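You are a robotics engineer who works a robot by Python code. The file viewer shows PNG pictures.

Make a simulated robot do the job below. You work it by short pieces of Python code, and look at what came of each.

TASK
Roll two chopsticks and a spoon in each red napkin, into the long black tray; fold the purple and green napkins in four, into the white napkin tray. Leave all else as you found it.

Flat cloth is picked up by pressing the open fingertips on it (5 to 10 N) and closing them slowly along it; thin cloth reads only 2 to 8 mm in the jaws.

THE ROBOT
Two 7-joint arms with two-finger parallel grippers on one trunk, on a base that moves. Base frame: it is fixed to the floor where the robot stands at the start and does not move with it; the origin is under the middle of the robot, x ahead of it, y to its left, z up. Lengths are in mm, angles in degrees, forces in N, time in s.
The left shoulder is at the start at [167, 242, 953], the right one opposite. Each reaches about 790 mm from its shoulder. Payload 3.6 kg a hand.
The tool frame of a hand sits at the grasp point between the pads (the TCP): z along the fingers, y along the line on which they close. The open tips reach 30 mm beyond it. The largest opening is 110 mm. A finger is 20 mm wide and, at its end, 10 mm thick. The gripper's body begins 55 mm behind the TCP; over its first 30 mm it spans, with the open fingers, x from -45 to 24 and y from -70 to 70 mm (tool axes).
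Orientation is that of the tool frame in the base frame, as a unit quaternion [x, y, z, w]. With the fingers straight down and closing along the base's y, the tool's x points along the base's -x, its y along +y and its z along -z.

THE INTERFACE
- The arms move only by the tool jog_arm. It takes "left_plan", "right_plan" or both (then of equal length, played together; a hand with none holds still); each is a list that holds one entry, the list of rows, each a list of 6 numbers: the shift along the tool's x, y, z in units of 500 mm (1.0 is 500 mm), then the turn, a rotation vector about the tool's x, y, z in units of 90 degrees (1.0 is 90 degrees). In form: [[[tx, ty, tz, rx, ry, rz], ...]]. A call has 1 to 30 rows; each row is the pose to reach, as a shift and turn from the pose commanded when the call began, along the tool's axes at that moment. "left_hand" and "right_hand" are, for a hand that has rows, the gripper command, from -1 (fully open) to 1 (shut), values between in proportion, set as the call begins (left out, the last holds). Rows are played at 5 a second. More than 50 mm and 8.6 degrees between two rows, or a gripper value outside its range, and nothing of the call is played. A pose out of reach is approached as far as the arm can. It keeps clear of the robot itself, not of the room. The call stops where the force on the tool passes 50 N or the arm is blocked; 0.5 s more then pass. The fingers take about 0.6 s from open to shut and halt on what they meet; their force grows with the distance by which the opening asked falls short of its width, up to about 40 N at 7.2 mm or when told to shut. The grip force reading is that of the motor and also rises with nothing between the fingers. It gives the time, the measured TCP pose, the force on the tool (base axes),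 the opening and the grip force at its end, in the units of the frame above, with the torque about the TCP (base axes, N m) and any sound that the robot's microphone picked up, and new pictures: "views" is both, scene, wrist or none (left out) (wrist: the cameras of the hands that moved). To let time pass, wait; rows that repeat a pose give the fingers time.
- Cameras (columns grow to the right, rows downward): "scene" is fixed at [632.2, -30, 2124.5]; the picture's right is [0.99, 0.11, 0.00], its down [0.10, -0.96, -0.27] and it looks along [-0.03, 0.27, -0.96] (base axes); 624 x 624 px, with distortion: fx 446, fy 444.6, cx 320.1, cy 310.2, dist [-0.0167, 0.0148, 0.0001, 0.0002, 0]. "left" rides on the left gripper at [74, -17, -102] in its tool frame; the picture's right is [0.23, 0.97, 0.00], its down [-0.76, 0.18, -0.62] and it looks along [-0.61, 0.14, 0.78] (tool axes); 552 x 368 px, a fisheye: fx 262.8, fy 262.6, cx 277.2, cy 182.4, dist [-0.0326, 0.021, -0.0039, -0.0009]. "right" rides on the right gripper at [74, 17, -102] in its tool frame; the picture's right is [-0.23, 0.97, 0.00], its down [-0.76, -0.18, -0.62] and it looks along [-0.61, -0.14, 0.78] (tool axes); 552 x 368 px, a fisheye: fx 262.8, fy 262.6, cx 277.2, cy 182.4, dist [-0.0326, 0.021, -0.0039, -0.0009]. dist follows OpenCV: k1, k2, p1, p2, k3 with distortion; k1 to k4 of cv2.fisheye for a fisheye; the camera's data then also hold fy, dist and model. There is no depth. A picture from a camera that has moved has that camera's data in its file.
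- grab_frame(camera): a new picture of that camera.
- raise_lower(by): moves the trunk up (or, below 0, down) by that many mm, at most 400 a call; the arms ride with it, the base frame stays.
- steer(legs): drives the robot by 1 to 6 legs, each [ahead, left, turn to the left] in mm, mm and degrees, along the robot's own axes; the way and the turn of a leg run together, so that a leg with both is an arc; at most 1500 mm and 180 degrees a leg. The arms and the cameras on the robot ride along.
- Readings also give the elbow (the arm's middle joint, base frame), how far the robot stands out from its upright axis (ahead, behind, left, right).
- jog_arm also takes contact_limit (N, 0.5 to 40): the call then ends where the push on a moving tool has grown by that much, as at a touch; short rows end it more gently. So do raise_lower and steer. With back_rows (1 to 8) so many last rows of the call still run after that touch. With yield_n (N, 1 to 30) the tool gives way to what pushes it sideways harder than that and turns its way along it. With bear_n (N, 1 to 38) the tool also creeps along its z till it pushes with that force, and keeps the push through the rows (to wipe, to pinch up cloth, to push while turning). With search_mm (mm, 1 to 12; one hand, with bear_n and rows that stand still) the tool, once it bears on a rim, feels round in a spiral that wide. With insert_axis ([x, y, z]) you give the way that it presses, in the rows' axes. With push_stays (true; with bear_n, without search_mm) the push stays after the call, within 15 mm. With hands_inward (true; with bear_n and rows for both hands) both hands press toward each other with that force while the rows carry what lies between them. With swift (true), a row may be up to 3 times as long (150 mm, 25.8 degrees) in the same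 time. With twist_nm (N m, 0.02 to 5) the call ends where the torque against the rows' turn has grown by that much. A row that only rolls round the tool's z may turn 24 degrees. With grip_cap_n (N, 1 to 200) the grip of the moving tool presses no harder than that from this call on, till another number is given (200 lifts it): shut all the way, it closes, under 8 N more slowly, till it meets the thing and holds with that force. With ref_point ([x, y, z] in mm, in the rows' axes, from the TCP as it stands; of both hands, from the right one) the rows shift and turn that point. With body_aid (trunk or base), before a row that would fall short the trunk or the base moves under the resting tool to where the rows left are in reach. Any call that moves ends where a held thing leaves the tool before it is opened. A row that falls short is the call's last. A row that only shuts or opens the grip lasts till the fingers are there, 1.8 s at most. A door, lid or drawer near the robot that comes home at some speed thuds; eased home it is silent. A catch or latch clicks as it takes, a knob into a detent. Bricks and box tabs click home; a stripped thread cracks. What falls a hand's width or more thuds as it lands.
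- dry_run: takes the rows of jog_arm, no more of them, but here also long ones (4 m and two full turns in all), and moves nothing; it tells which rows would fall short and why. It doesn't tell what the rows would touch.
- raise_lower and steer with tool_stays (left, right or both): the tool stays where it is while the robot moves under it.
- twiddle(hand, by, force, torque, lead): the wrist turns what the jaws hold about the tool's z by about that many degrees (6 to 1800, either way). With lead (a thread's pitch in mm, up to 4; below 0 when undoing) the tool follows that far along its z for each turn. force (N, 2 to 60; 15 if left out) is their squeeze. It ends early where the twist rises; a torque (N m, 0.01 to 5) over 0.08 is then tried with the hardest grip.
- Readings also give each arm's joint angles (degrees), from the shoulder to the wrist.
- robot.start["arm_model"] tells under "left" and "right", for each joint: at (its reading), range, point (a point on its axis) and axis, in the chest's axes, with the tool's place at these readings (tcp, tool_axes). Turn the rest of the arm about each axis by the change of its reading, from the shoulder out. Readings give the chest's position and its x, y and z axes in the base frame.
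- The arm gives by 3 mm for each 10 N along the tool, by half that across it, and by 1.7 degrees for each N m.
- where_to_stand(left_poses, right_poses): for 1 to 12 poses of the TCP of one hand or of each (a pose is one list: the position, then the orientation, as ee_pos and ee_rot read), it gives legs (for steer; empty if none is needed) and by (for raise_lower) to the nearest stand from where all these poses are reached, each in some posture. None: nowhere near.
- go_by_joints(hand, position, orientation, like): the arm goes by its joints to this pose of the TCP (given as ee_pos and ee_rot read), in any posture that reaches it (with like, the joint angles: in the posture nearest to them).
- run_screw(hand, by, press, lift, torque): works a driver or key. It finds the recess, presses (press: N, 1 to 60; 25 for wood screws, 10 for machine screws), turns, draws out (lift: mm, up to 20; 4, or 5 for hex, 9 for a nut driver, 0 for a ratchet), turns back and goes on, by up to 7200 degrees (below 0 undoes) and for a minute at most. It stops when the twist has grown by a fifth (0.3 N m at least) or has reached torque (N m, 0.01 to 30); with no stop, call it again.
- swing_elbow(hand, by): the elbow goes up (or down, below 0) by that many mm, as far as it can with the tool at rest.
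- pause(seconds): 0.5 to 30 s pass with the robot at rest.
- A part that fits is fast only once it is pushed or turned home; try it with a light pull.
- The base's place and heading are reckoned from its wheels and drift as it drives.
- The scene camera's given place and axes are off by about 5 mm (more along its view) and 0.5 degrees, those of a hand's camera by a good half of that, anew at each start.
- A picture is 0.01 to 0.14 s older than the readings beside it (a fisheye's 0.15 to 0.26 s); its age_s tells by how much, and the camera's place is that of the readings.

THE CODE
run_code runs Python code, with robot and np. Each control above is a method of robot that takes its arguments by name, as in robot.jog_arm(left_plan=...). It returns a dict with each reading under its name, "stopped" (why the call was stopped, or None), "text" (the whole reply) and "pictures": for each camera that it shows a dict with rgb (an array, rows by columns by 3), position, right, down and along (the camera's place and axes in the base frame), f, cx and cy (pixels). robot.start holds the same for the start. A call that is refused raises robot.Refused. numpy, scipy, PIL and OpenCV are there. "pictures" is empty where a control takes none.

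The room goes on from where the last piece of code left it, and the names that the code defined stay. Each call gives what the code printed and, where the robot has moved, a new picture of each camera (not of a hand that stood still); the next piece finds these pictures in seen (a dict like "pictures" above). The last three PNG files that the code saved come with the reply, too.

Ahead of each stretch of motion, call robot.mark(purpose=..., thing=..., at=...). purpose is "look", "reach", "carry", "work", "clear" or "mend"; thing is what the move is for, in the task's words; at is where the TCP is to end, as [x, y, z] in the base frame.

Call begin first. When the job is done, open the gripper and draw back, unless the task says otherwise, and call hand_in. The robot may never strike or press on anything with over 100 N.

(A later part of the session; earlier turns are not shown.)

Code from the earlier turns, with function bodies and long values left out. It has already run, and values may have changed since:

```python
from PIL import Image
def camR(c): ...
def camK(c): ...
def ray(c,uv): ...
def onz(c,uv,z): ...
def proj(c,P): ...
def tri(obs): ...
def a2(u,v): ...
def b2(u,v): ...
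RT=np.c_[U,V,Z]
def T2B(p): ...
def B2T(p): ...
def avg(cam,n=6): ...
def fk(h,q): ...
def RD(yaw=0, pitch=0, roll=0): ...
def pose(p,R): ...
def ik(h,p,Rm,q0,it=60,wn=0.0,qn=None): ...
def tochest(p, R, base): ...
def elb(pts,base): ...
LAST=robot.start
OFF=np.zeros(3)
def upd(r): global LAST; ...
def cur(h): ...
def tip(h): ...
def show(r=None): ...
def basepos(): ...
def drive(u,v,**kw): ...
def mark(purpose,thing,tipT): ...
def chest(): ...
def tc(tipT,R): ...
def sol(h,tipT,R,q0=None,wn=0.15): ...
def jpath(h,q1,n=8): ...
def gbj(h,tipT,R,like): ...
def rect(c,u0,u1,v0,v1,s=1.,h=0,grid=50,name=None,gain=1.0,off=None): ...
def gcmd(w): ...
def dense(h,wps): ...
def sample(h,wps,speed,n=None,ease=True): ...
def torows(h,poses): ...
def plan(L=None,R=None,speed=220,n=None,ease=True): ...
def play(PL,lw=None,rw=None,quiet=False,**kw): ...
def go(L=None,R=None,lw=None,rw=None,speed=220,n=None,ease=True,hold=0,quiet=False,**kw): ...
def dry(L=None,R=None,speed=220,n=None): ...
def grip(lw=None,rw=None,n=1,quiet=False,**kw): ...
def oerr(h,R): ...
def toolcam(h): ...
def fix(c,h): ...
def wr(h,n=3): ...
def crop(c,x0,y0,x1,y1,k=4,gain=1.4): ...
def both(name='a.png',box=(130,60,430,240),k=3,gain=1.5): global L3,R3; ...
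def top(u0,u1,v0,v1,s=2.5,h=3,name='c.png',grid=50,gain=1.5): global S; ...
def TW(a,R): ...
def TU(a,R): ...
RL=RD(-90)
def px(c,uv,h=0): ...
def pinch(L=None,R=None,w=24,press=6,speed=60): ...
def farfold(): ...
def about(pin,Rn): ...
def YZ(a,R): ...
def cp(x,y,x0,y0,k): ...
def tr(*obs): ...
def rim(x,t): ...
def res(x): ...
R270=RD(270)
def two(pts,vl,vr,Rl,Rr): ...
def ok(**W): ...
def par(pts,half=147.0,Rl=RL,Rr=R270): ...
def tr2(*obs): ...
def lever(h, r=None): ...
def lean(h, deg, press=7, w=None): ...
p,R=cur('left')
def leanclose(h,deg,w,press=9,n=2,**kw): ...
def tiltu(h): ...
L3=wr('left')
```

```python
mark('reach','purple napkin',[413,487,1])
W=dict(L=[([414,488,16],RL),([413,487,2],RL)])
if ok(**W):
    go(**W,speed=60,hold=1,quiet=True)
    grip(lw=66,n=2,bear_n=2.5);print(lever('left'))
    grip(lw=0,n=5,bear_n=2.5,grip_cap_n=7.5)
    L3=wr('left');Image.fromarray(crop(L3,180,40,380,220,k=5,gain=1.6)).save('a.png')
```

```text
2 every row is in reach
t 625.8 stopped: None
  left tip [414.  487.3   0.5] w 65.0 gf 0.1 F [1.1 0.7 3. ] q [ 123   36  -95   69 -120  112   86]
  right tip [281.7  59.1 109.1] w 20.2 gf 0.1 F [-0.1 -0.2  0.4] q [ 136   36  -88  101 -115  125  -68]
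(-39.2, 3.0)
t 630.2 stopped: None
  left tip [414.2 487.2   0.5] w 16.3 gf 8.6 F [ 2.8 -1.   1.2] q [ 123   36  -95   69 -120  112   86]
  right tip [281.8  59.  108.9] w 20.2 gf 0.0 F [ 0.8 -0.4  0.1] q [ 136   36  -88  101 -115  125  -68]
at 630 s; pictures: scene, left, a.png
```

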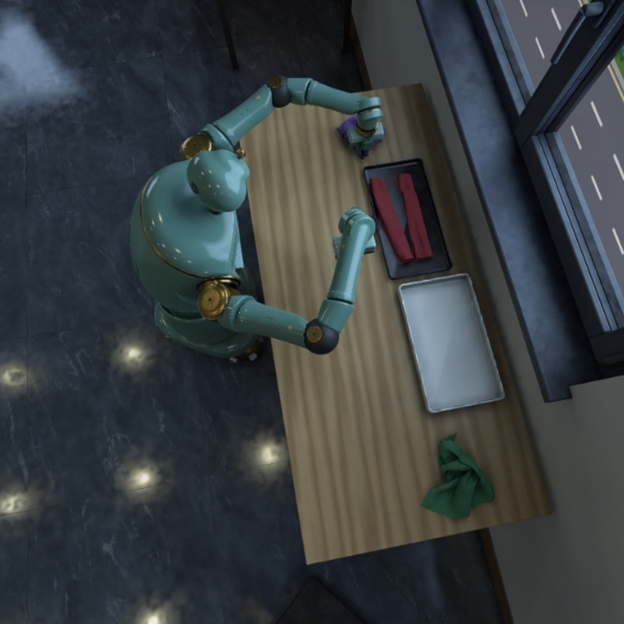

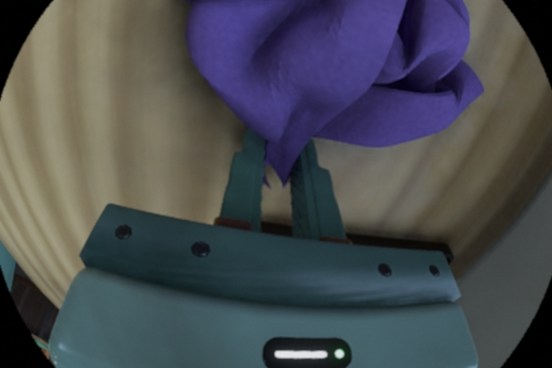

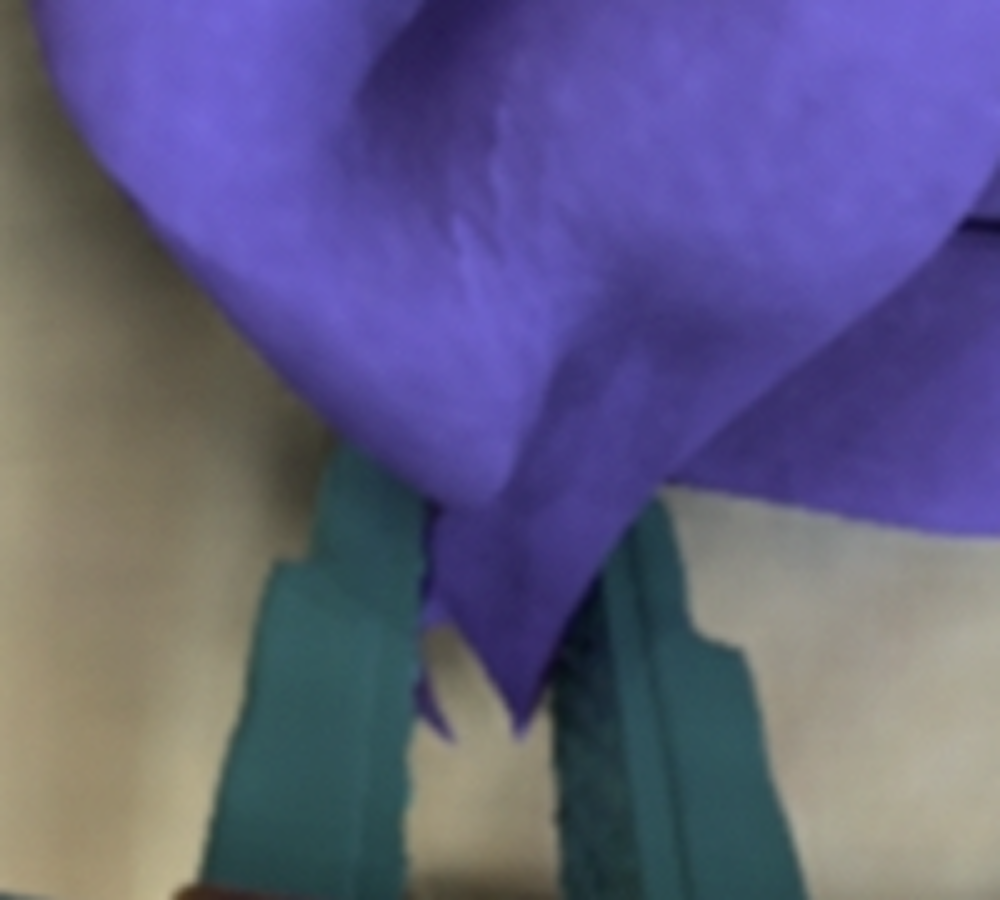

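```python
mark('carry','purple napkin',[330,520,230])
W=dict(L=[([410,495,50],RL),([380,515,140],TW(8,RL)),([330,520,230],TW(22,RL))])
if ok(**W):
    go(**W,speed=130)
    L3=wr('left');Image.fromarray(crop(L3,0,0,552,368,k=2,gain=1.5)).save('a.png')
    top(100,720,250,760,1.6,h=5,name='c.png',grid=50,gain=1.3)
```

```text
7 every row is in reach
t 632.8 stopped: None
  left tip [329.9 517.7 227.7] w 16.3 gf 8.7 F [-0.4 -0.4 -0.3] q [ 151   54  -89   96 -124  125   89]
  right tip [281.8  59.1 108.8] w 20.2 gf 0.0 F [-0.6 -0.2 -0.8] q [ 136   36  -88  101 -115  125  -68]
at 633 s; pictures: scene, left, a.png, c.png
```

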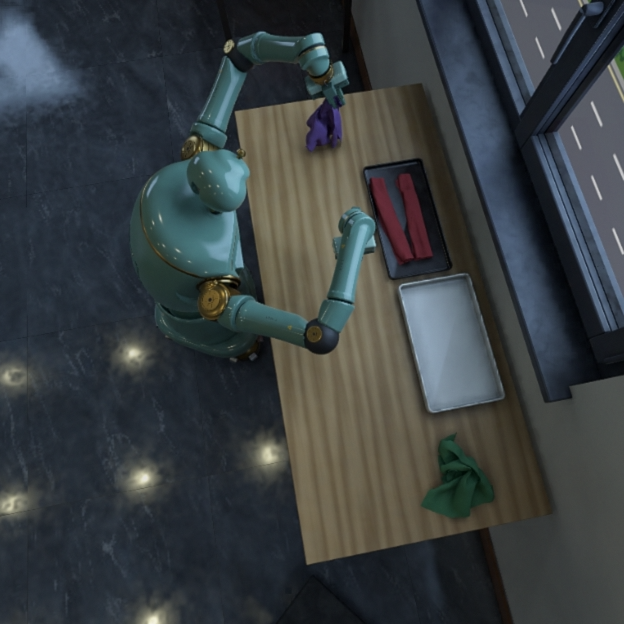

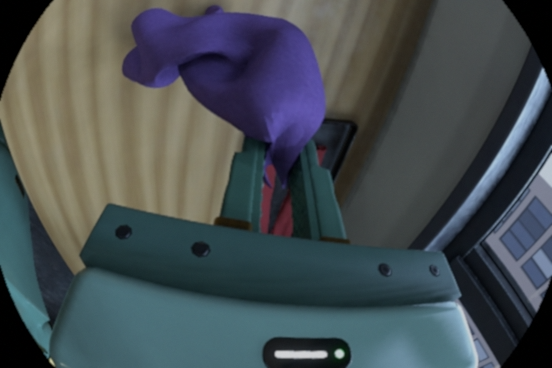

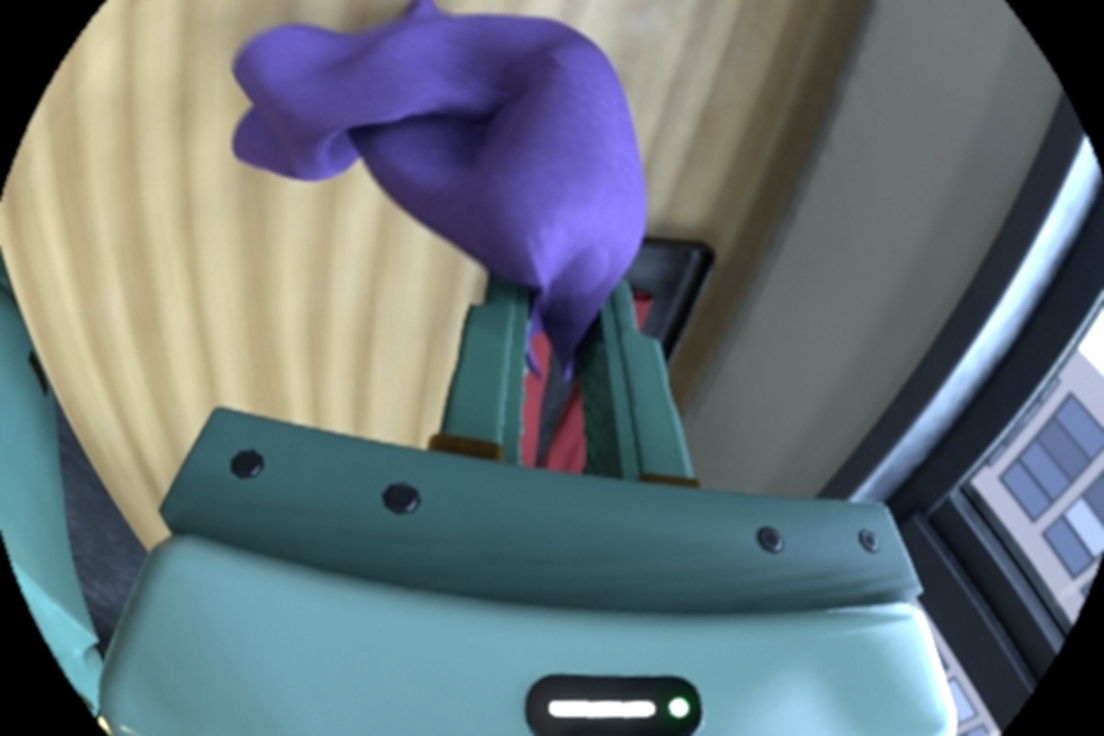

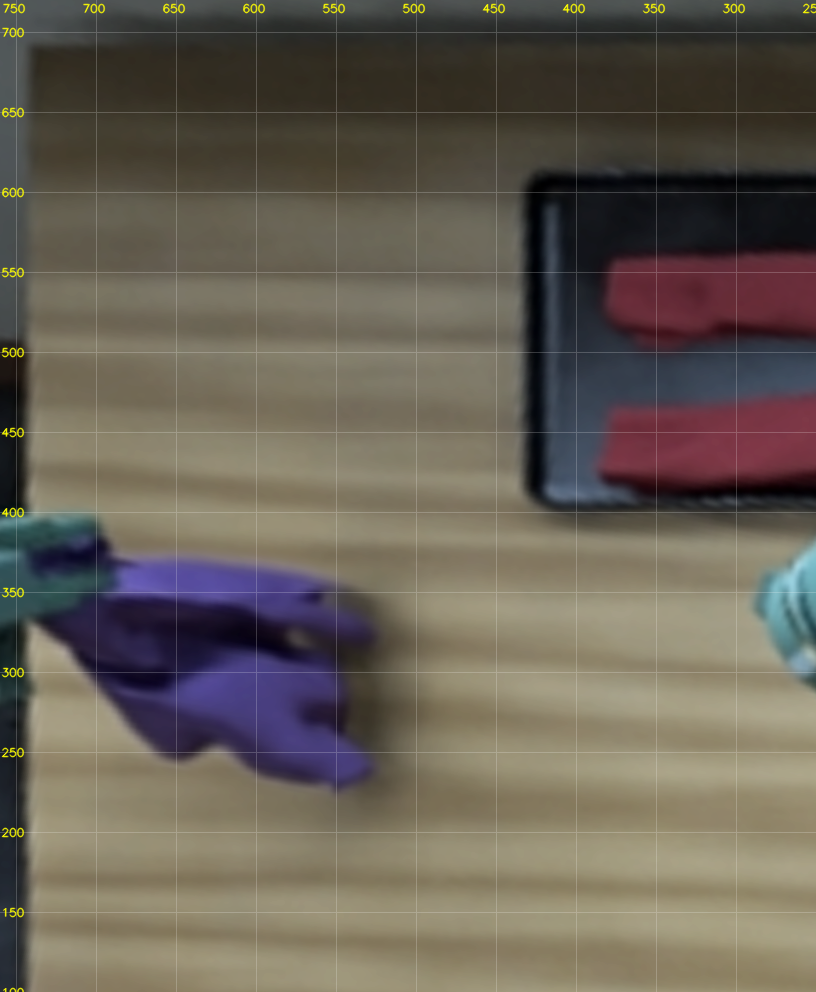

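```python
mark('carry','purple napkin',[270,450,340])
W=dict(L=[([300,490,290],TW(32,RL)),([270,450,340],TW(42,RL))],R=[([275,130,130],TU(30,R270)),([270,200,150],TU(62,R270))])
if ok(**W):
    go(**W,rw=50,speed=160)
    R3=wr('right');L3=wr('left');Image.fromarray(crop(R3,0,0,552,368,k=2,gain=1.3)).save('a.png')
    S=avg('scene',6);Image.fromarray(crop(S,260,60,380,200,k=7,gain=1.6)).save('c.png')
```

```text
9 every row is in reach
t 635.7 stopped: None
  left tip [271.9 451.2 340.3] w 16.3 gf 7.1 F [-0.5 -0.5  0.1] q [ 160   49  -78  106 -131  130  101]
  right tip [267.7 200.8 150.7] w 50.3 gf 0.0 F [ 0.2  0.5 -0.5] q [ 94  39 -48 112 -93  76 -44]
at 636 s; pictures: scene, right, left, a.png, c.png
```

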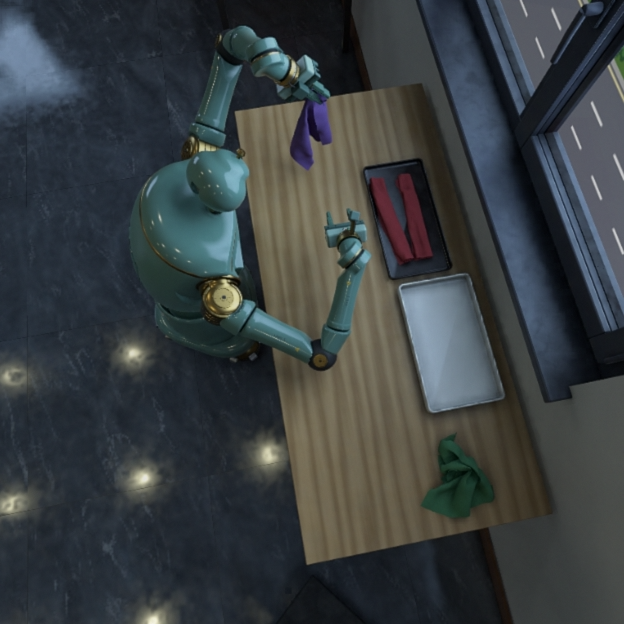

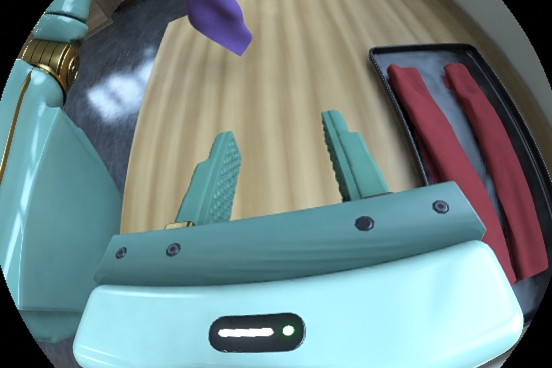

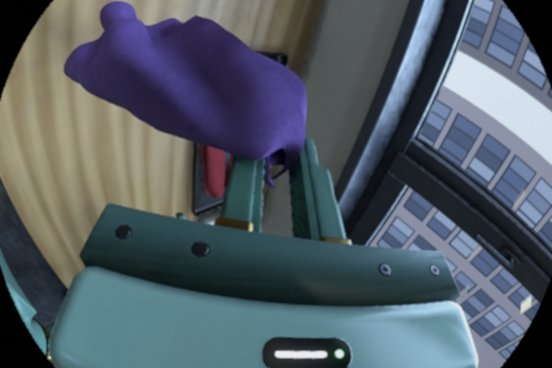

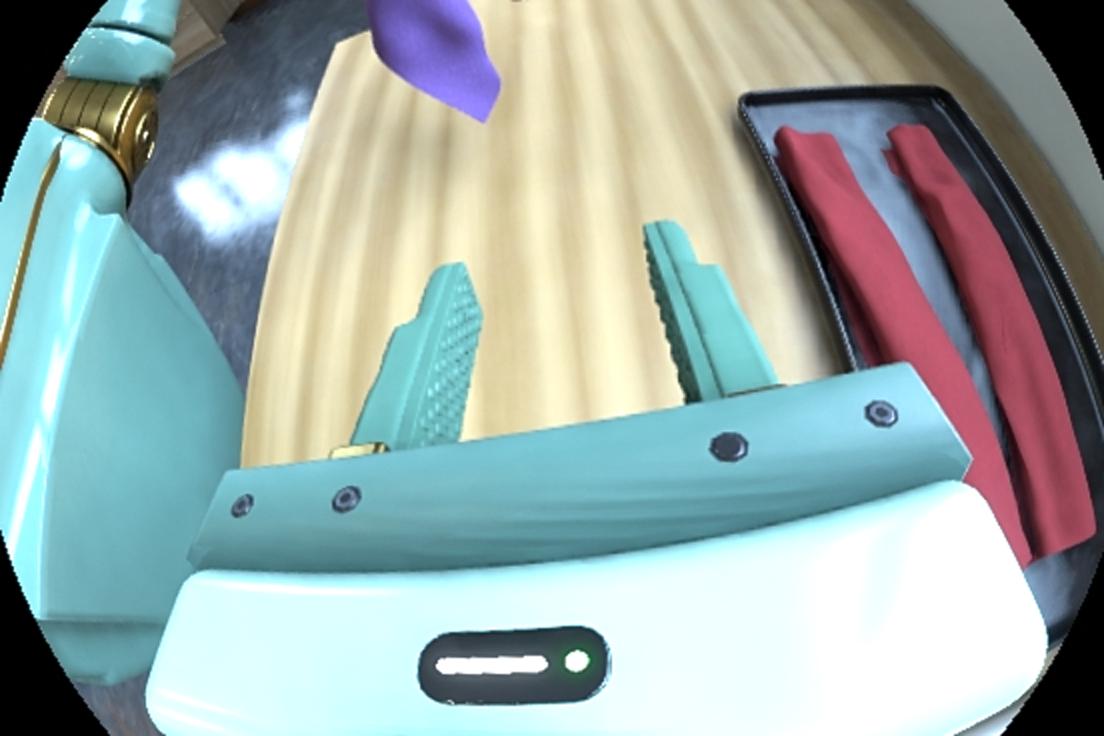

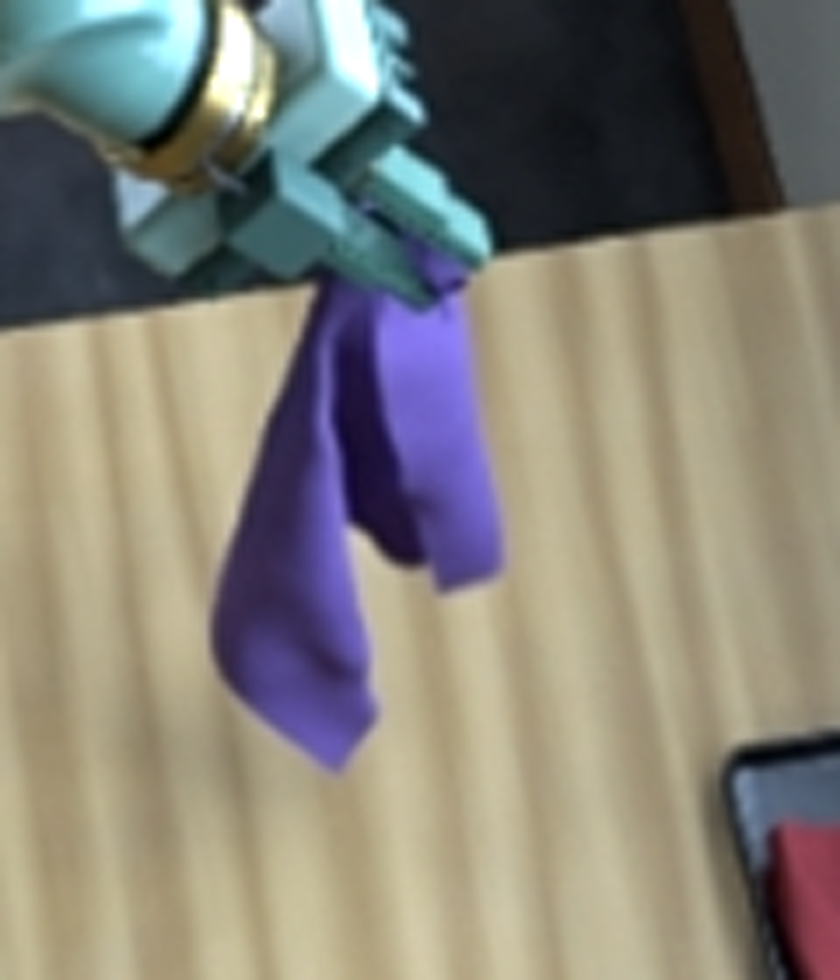

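```python
R3=wr('right');L3=wr('left');S=avg('scene',8)
Image.fromarray(crop(R3,160,0,280,80,k=8,gain=1.2)).save('a.png')
Image.fromarray(crop(L3,40,0,340,200,k=3,gain=1.8)).save('b.png')
Image.fromarray(crop(S,280,90,345,180,k=10,gain=1.6)).save('c.png')
print(tr2((R3,(243,61)),(S,cp(340,772,260,60,7))))
print(tr2((R3,(250,43)),(S,cp(378,712,260,60,7))))
print('scene cam',B2T(S['position']))
```

```text
(array([214.1, 431.7,  36.4]), [2.2, 2.2])
(array([233.4, 445.7,  57.6]), [4.6, 4.6])
scene cam [  97.8 -425.2 1344.5]
at 638 s; pictures: a.png, b.png, c.png
```

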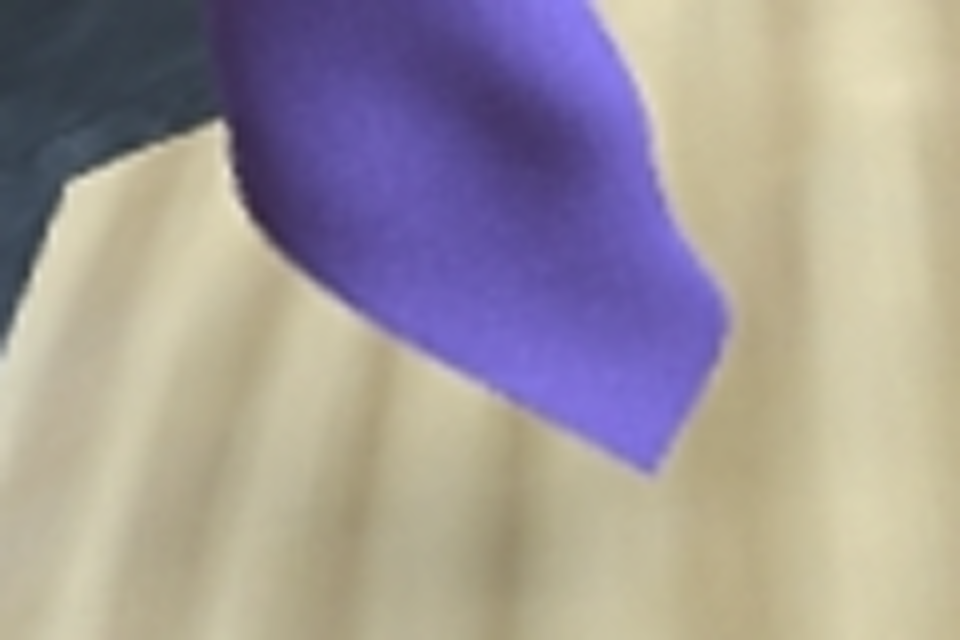

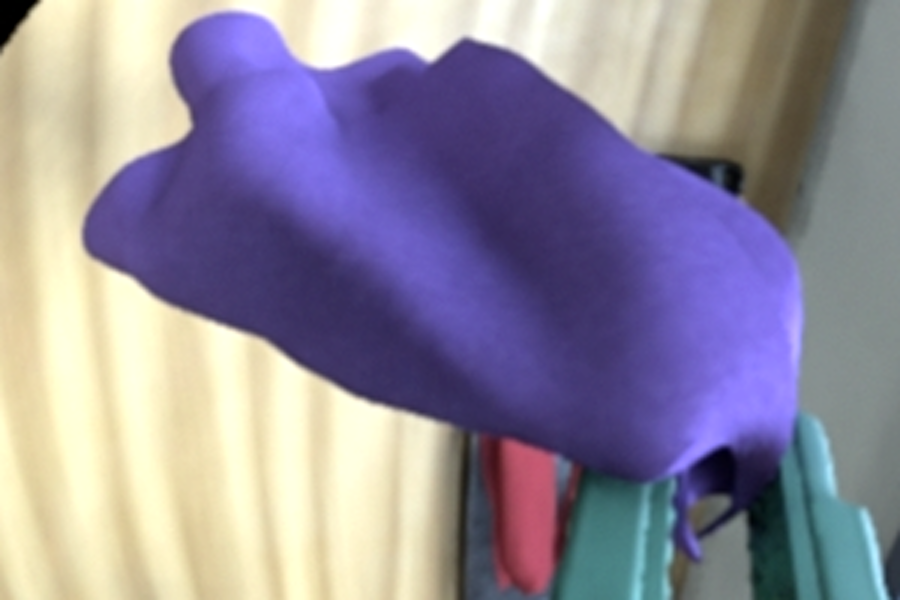

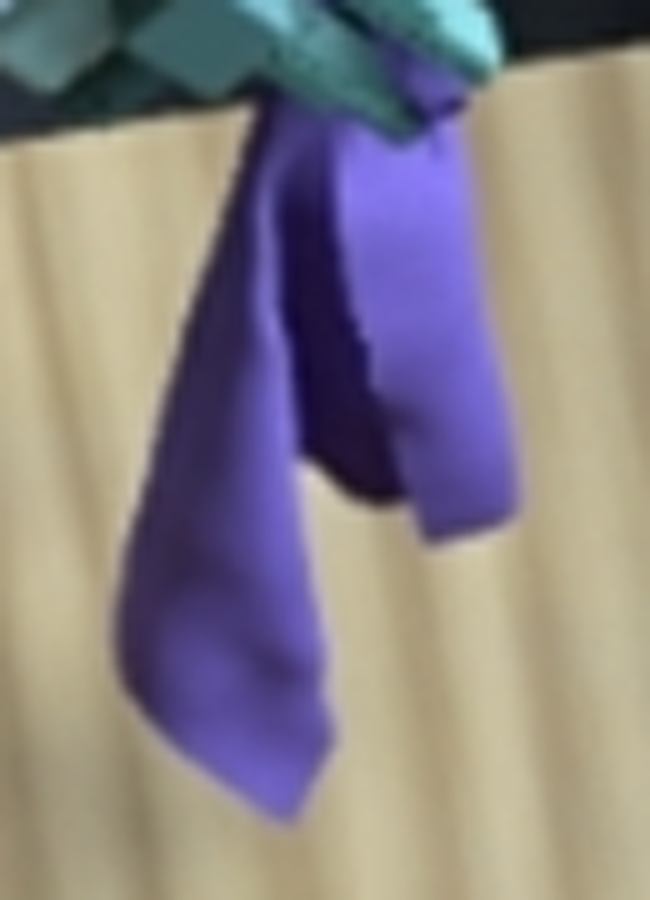

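```python
mark('reach','purple napkin',[270,260,230])
W=dict(R=[([270,260,230],TU(103,R270))])
if ok(**W):
    go(**W,speed=160,hold=1)
    R3=wr('right');Image.fromarray(crop(R3,130,0,400,240,k=4,gain=1.4)).save('a.png')
```

```text
7 every row is in reach
t 640.4 stopped: stopped in row 5 (right hand): the arm was blocked (forearm on something outside); the commanded pose is now the measured one
  left tip [269.2 450.9 339.2] w 16.3 gf 7.3 F [-0.   0.3 -0.9] q [ 160   49  -78  106 -131  130  101]
  right tip [269.1 224.3 183.7] w 50.3 gf 0.2 F [0.4 0.8 0.6] q [ 88  36 -44 112 -86  63 -44]
at 640 s; pictures: scene, right, a.png
```

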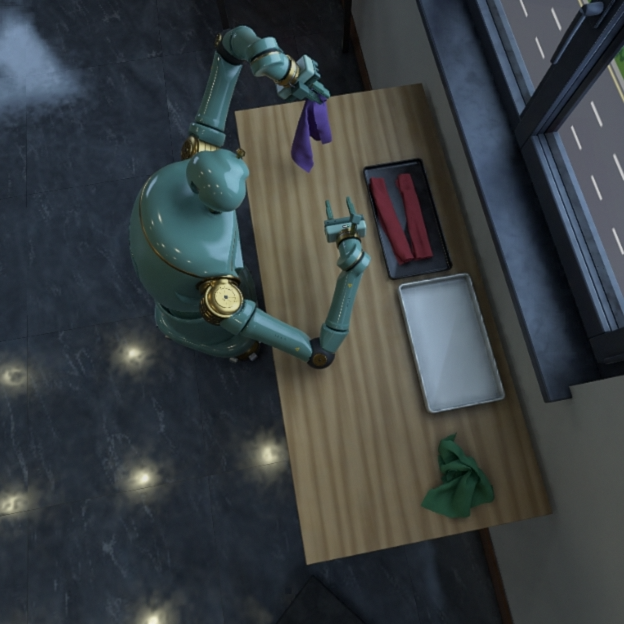

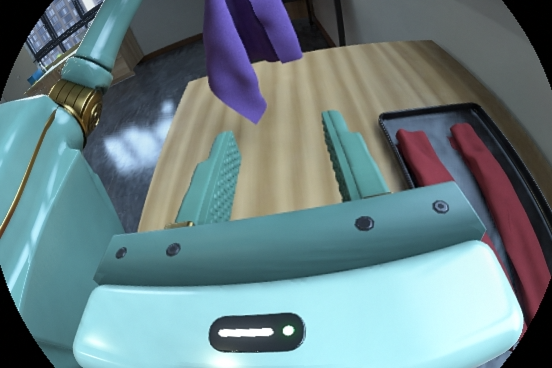

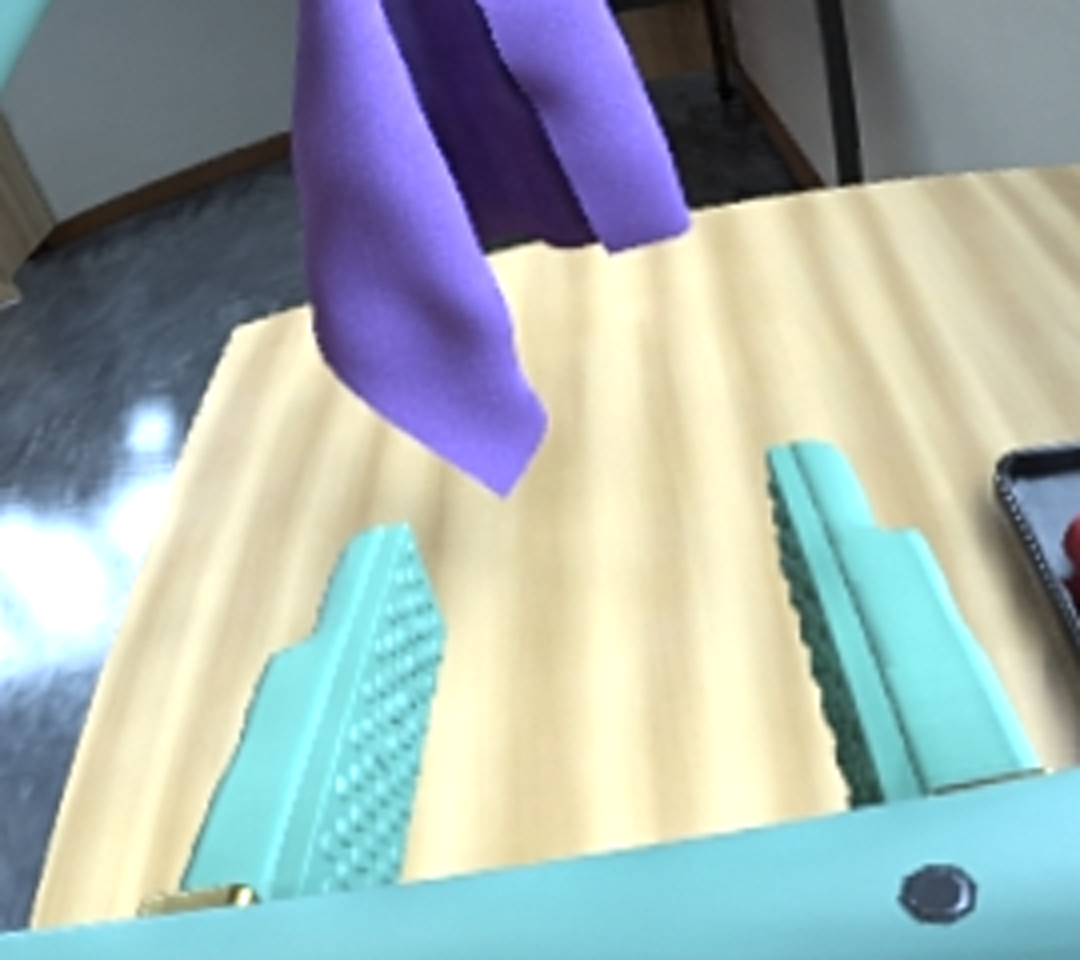

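```python
print([k for k in LAST.keys()])
for k in LAST:
    if 'elbow' in k: print(k,B2T(LAST[k])+OFF)
print(LAST['text'][:1500])
```

```text
['stopped', 'text', 'clock', 'left_ee_pos', 'left_ee_rot', 'left_ft_force', 'left_ft_torque', 'left_width', 'left_grasp_force', 'left_joint angles', 'left_elbow', 'right_ee_pos', 'right_ee_rot', 'right_ft_force', 'right_ft_torque', 'right_width', 'right_grasp_force', 'right_joint angles', 'right_elbow', "right joints allow a turn about the tool's z of", 'the right forearm leant on something, up to 21 N', 'trunk travel left (down, up)', 'robot x, y, heading', 'stands out', 'chest position', 'chest axes', 'stops so far', 'stopped in row 5 (right hand)', 'pictures']
left_elbow [ 41.8 668.9 341.1]
right_elbow [ 135.4 -198.4   71.4]
clock: 640.4
left_ee_pos: [526.5, 857.7, 1141.5]
left_ee_rot: [0.558, 0.749, 0.289, 0.212]
left_ft_force: [-0.1, 0.3, -0.9]
left_ft_torque: [-0.01, 0.01, -0.01]
left_width: 16.3
left_grasp_force: 7.3
left_joint angles: [160.4, 48.8, -78.1, 106.3, -130.6, 130.3, 101.1]
left_elbow: [265.5, 1007.5, 1121.1]
right_ee_pos: [618.7, 618.4, 970.3]
right_ee_rot: [0.467, 0.626, 0.373, -0.502]
right_ft_force: [0.2, 0.9, 0.6]
right_ft_torque: [-0.01, 0.02, 0.03]
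right_width: 50.3
right_grasp_force: 0.2
right_joint angles: [88.0, 36.2, -43.6, 112.2, -85.5, 62.6, -43.7]
right_elbow: [603.0, 203.1, 851.4]
right joints allow a turn about the tool's z of: [220.0, -120.0]
the right forearm leant on something, up to 21 N
trunk travel left (down, up): [-73.0, 690.0]
robot x, y, heading: [87.6, 479.2, 16.6]
stands out: [605.0, 303.0, 528.0, 486.0]
chest position: [232.8, 524.2, 958.7]
chest axes: [[0.8704, 0.263, -0.4162], [-0.2893, 0.9573, -0.0001], [0.3984, 0.1205, 0.9093]]
stops so far: 1
stopped in row 5 (right hand): the arm was blocked (forearm on something outside); the commanded pose is now the measured one
at 640 s; pictures: none, as the robot has not moved
```

```python
mark('mend','purple napkin',tip('right'))
r=upd(robot.swing_elbow(hand='right',by=140));show(r)
def elb(): return [np.round(B2T(LAST[h+'_elbow'])+OFF) for h in('left','right')]
print(elb()); print(r['text'][-300:])
```

```text
t 642.0 stopped: None
  left tip [269.5 450.6 338.8] w 16.3 gf 7.5 F [ 0.7 -0.3  0.2] q [ 160   49  -78  106 -131  130  101]
  right tip [269.2 224.1 183.8] w 50.3 gf 0.0 F [-0.1 -0.3 -0.2] q [125  48 -91 112 -33  35 -68]
[array([ 42., 669., 341.]), array([ 119., -241.,  213.])]
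_elbow: [599.5, 158.1, 992.7]
trunk travel left (down, up): [-73.0, 690.0]
robot x, y, heading: [87.7, 479.1, 16.6]
stands out: [602.0, 303.0, 528.0, 517.0]
chest position: [233.1, 524.1, 958.7]
chest axes: [[0.8704, 0.2629, -0.4163], [-0.2892, 0.9573, 0.0], [0.3985, 0.1203, 0.9092]]
stops so far: 1
at 642 s; pictures: scene
```

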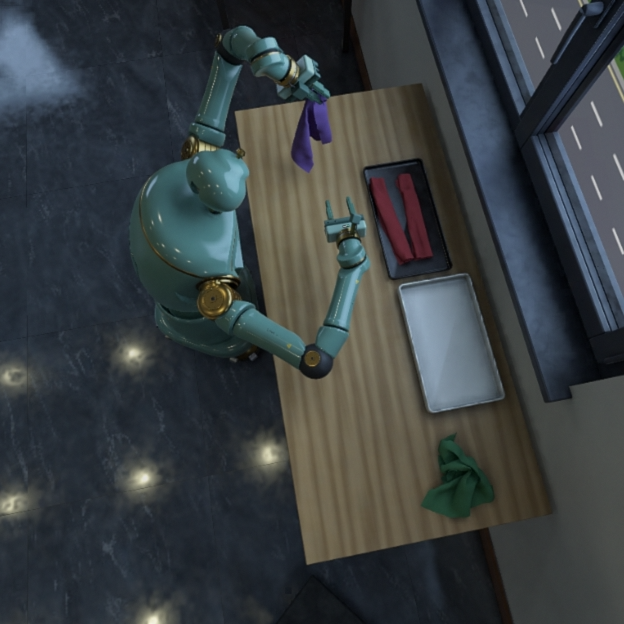

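```python
R3=wr('right',5);L3=wr('left',5);S=avg('scene',10)
Image.fromarray(crop(R3,190,0,320,135,k=7,gain=1.9)).save('a.png')
Image.fromarray(crop(L3,40,0,340,200,k=3,gain=1.8)).save('b.png')
Image.fromarray(crop(S,280,85,345,180,k=10,gain=1.9)).save('c.png')
```

```text
at 642 s; pictures: a.png, b.png, c.png
```

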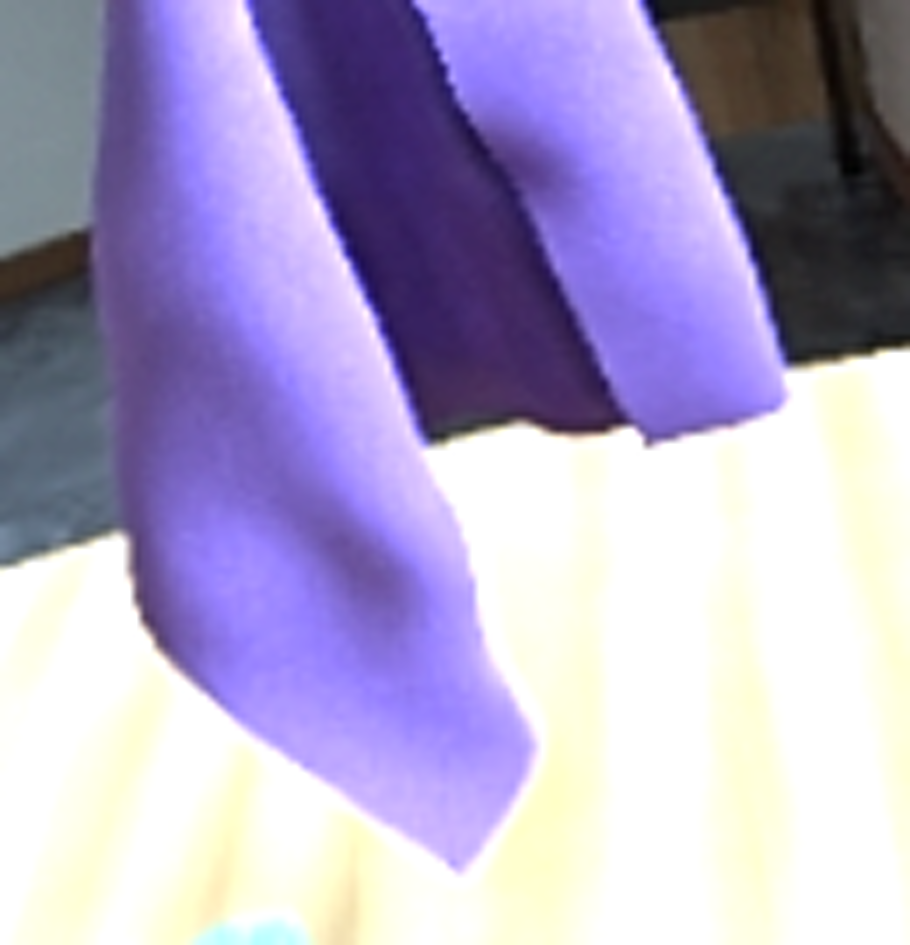

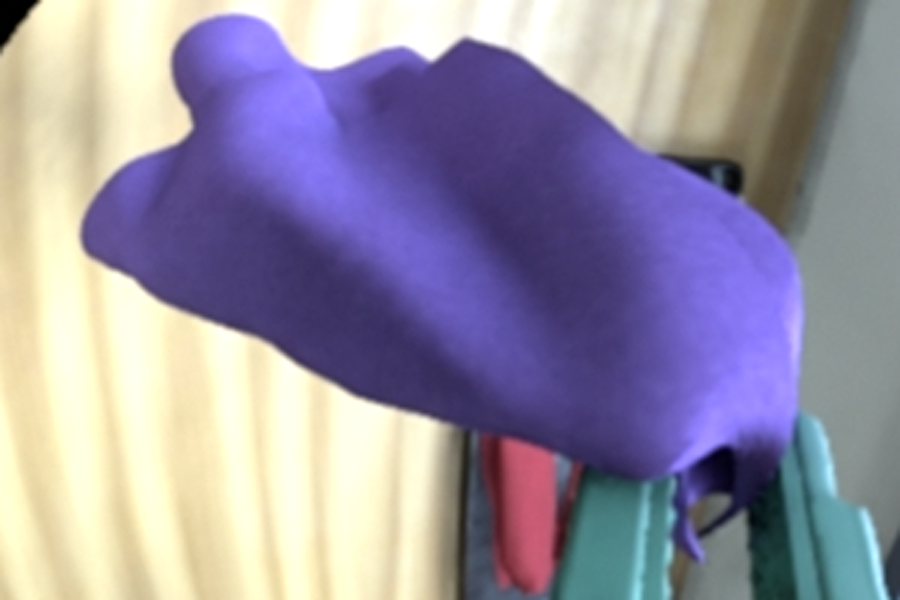

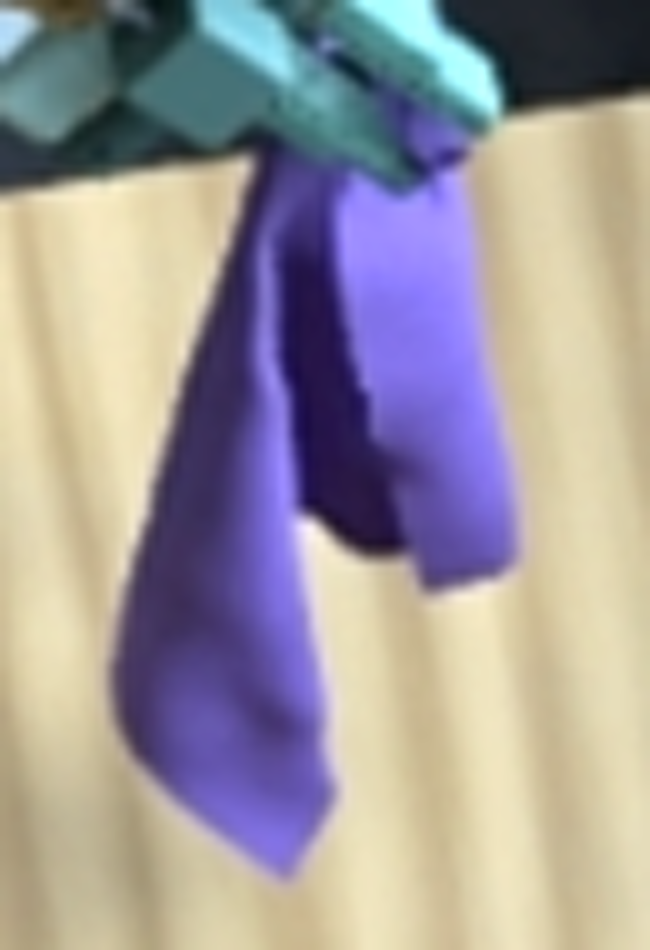

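```python
a=lambda x,y:(R3,cp(x,y,190,0,7)); b=lambda x,y:(L3,cp(x,y,40,0,3)); c=lambda x,y:(S,cp(x,y,280,85,10))
for n_,o in dict(K3=(a(462,875),c(287,882)),K3b=(a(538,745),c(338,795)),K2=(a(645,445),c(422,593)),K2b=(a(788,398),c(520,565)),kink=(a(490,150),c(380,450)),heel=(a(150,635),c(118,725))).items():
    P,e=tr2(*o);print(n_,P,e,'dist',np.linalg.norm(P-tip('left')).round(), 'in L', ((proj(L3,T2B(P-L3.get('off',OFF))[None])[0]-[40,0])*3).round())
```

```text
K3 [213.2 412.1  52.4] [0.2, 0.2] dist 294.0 in L [183. 303.]
K3b [233.9 431.4  67.6] [0.1, 0.1] dist 274.0 in L [230. 350.]
K2 [269.2 469.9 113.2] [0.2, 0.2] dist 226.0 in L [336. 456.]
K2b [301.3 471.9 116.8] [0.1, 0.1] dist 225.0 in L [413. 533.]
kink [255.3 469.  187. ] [0.2, 0.2] dist 154.0 in L [359. 479.]
heel [163.9 437.4 114.7] [0.7, 0.7] dist 248.0 in L [ 79. 199.]
at 642 s; pictures: none, as the robot has not moved
```

```python
for xy in [(82,228),(130,165),(190,130),(172,55),(230,14),(280,35),(320,70),(400,47),(428,63),(468,38),(520,58),(660,157),(795,260)]:
    print(xy,[px(L3,cp(*xy,40,0,3),h)[:2].round() for h in (100,120,160,200)])
print('Lcam',B2T(L3['position']),'Rcam',B2T(R3['position']))
for xy in [(430,410),(520,420),(570,432),(620,430)]:
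    print('R',xy,[px(R3,cp(*xy,190,0,7),h)[:2].round() for h in (90,110,130)])
for xy in [(300,515),(350,550),(400,552)]:
    print('S',xy,[px(S,cp(*xy,280,85,10),h)[:2].round() for h in (90,110,130)])
```

```text
(82, 228) [array([165., 440.]), array([166., 445.]), array([166., 456.]), array([167., 466.])]
(130, 165) [array([186., 461.]), array([185., 465.]), array([184., 473.]), array([182., 481.])]
(190, 130) [array([211., 471.]), array([209., 475.]), array([204., 481.]), array([199., 488.])]
(172, 55) [array([203., 502.]), array([201., 503.]), array([197., 506.]), array([193., 509.])]
(230, 14) [array([224., 516.]), array([221., 517.]), array([215., 518.]), array([209., 519.])]
(280, 35) [array([246., 506.]), array([241., 508.]), array([232., 510.]), array([223., 512.])]
(320, 70) [array([264., 491.]), array([258., 493.]), array([247., 497.]), array([236., 501.])]
(400, 47) [array([298., 500.]), array([290., 502.]), array([275., 505.]), array([259., 508.])]
(428, 63) [array([312., 493.]), array([303., 495.]), array([286., 499.]), array([269., 503.])]
(468, 38) [array([329., 505.]), array([319., 506.]), array([300., 509.]), array([281., 511.])]
(520, 58) [array([356., 497.]), array([345., 498.]), array([322., 502.]), array([300., 505.])]
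(660, 157) [array([451., 449.]), array([433., 454.]), array([399., 463.]), array([365., 472.])]
(795, 260) [array([587., 382.]), array([562., 391.]), array([511., 409.]), array([460., 426.])]
Lcam [173.8 530.1 424.9] Rcam [284.8 113.1 282.1]
R (430, 410) [array([212., 575.]), array([219., 526.]), array([227., 478.])]
R (520, 420) [array([237., 553.]), array([242., 506.]), array([247., 460.])]
R (570, 432) [array([249., 538.]), array([253., 493.]), array([257., 448.])]
R (620, 430) [array([262., 532.]), array([264., 488.]), array([267., 444.])]
S (300, 515) [array([238., 524.]), array([236., 509.]), array([234., 494.])]
S (350, 550) [array([252., 507.]), array([249., 493.]), array([247., 478.])]
S (400, 552) [array([268., 504.]), array([265., 489.]), array([263., 474.])]
at 642 s; pictures: none, as the robot has not moved
```

```python
mark('carry','purple napkin',tip('left')+[0,0,200])
r=upd(robot.raise_lower(by=200));show(r);print(elb())
def shoulders():
    C=np.array(LAST['chest axes']);c0=np.array(LAST['chest position'])
    m=robot.start['arm_model']
    return [np.round(B2T(c0+C.T@np.array(m[h]['joints'][1]['point'] if 'joints' in m[h] else m[h][1]['point']))+OFF) for h in('left','right')]
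try: print(shoulders())
except Exception as e: print(e, type(robot.start['arm_model']['left']), robot.start['arm_model']['left'].keys())
print(B2T(LAST['chest position'])+OFF, LAST['chest axes'],LAST['stands out'])
```

```text
t 645.0 stopped: None
  left tip [272.3 451.5 539.5] w 16.3 gf 7.4 F [ 0.1 -0.4 -0.5] q [ 138   43  -79   92 -134  122   97]
  right tip [268.5 223.6 380.8] w 50.3 gf 0.0 F [ 0.5 -0.1 -0.5] q [ 91  36 -67  89 -59  58 -68]
[array([ -5., 646., 536.]), array([  73., -189.,  348.])]
1 <class 'dict'> dict_keys(['at', 'range', 'point', 'axis', 'slides', 'tcp', 'tool_axes'])
[-214.6  214.6  379.6] [[0.9427, 0.2847, -0.1741], [-0.2892, 0.9573, 0.0], [0.1667, 0.0504, 0.9847]] [602.0, 303.0, 503.0, 479.0]
at 645 s; pictures: scene, right, left
```

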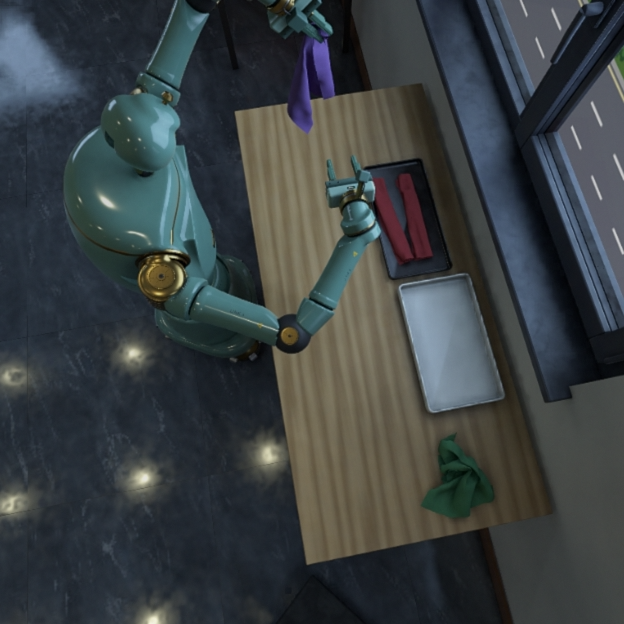

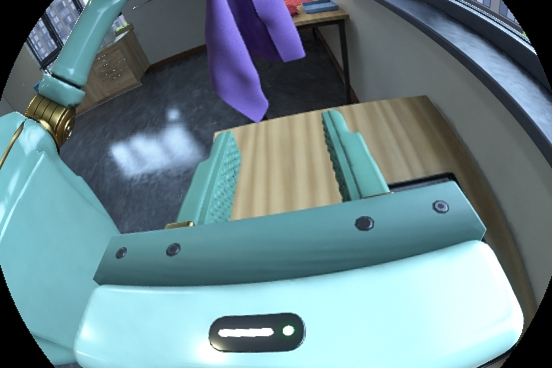

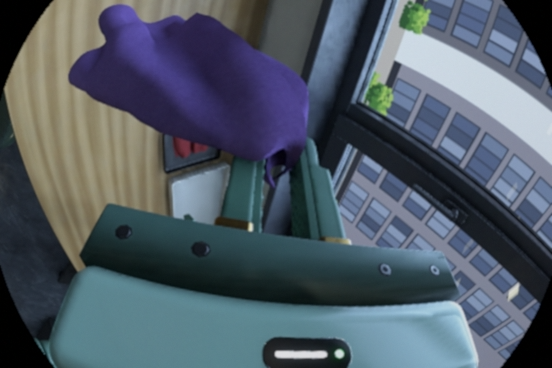

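```python
mark('reach','purple napkin',[215,245,250])
RLa=YZ(38,TW(45,RL)); RRa=YZ(-30,TU(98,R270))
W=dict(L=[([300,400,545],RLa)],R=[([245,225,310],YZ(-15,TU(88,R270))),([215,245,250],RRa)])
if ok(**W):
    go(**W,rw=44,speed=110,hold=2);print(elb())
    robot.pause(seconds=1.5)
    R3=wr('right',5);L3=wr('left',3);S=avg('scene',8)
    Image.fromarray(crop(R3,130,0,400,240,k=4,gain=1.5)).save('a.png')
    Image.fromarray(crop(S,270,30,390,200,k=6,gain=1.7)).save('c.png')
```

```text
6 every row is in reach
t 647.5 stopped: None
  left tip [298.7 399.3 545.8] w 16.1 gf 6.2 F [0.4 0.1 0.1] q [ 148   17 -101   73 -143  134  122]
  right tip [212.8 244.1 249.2] w 44.3 gf 0.0 F [-0.6  0.1  0.1] q [ 70  43 -87 121 -56 -25 -50]
[array([ 13., 520., 601.]), array([  17., -220.,  253.])]
at 649 s; pictures: scene, right, left, a.png, c.png
```

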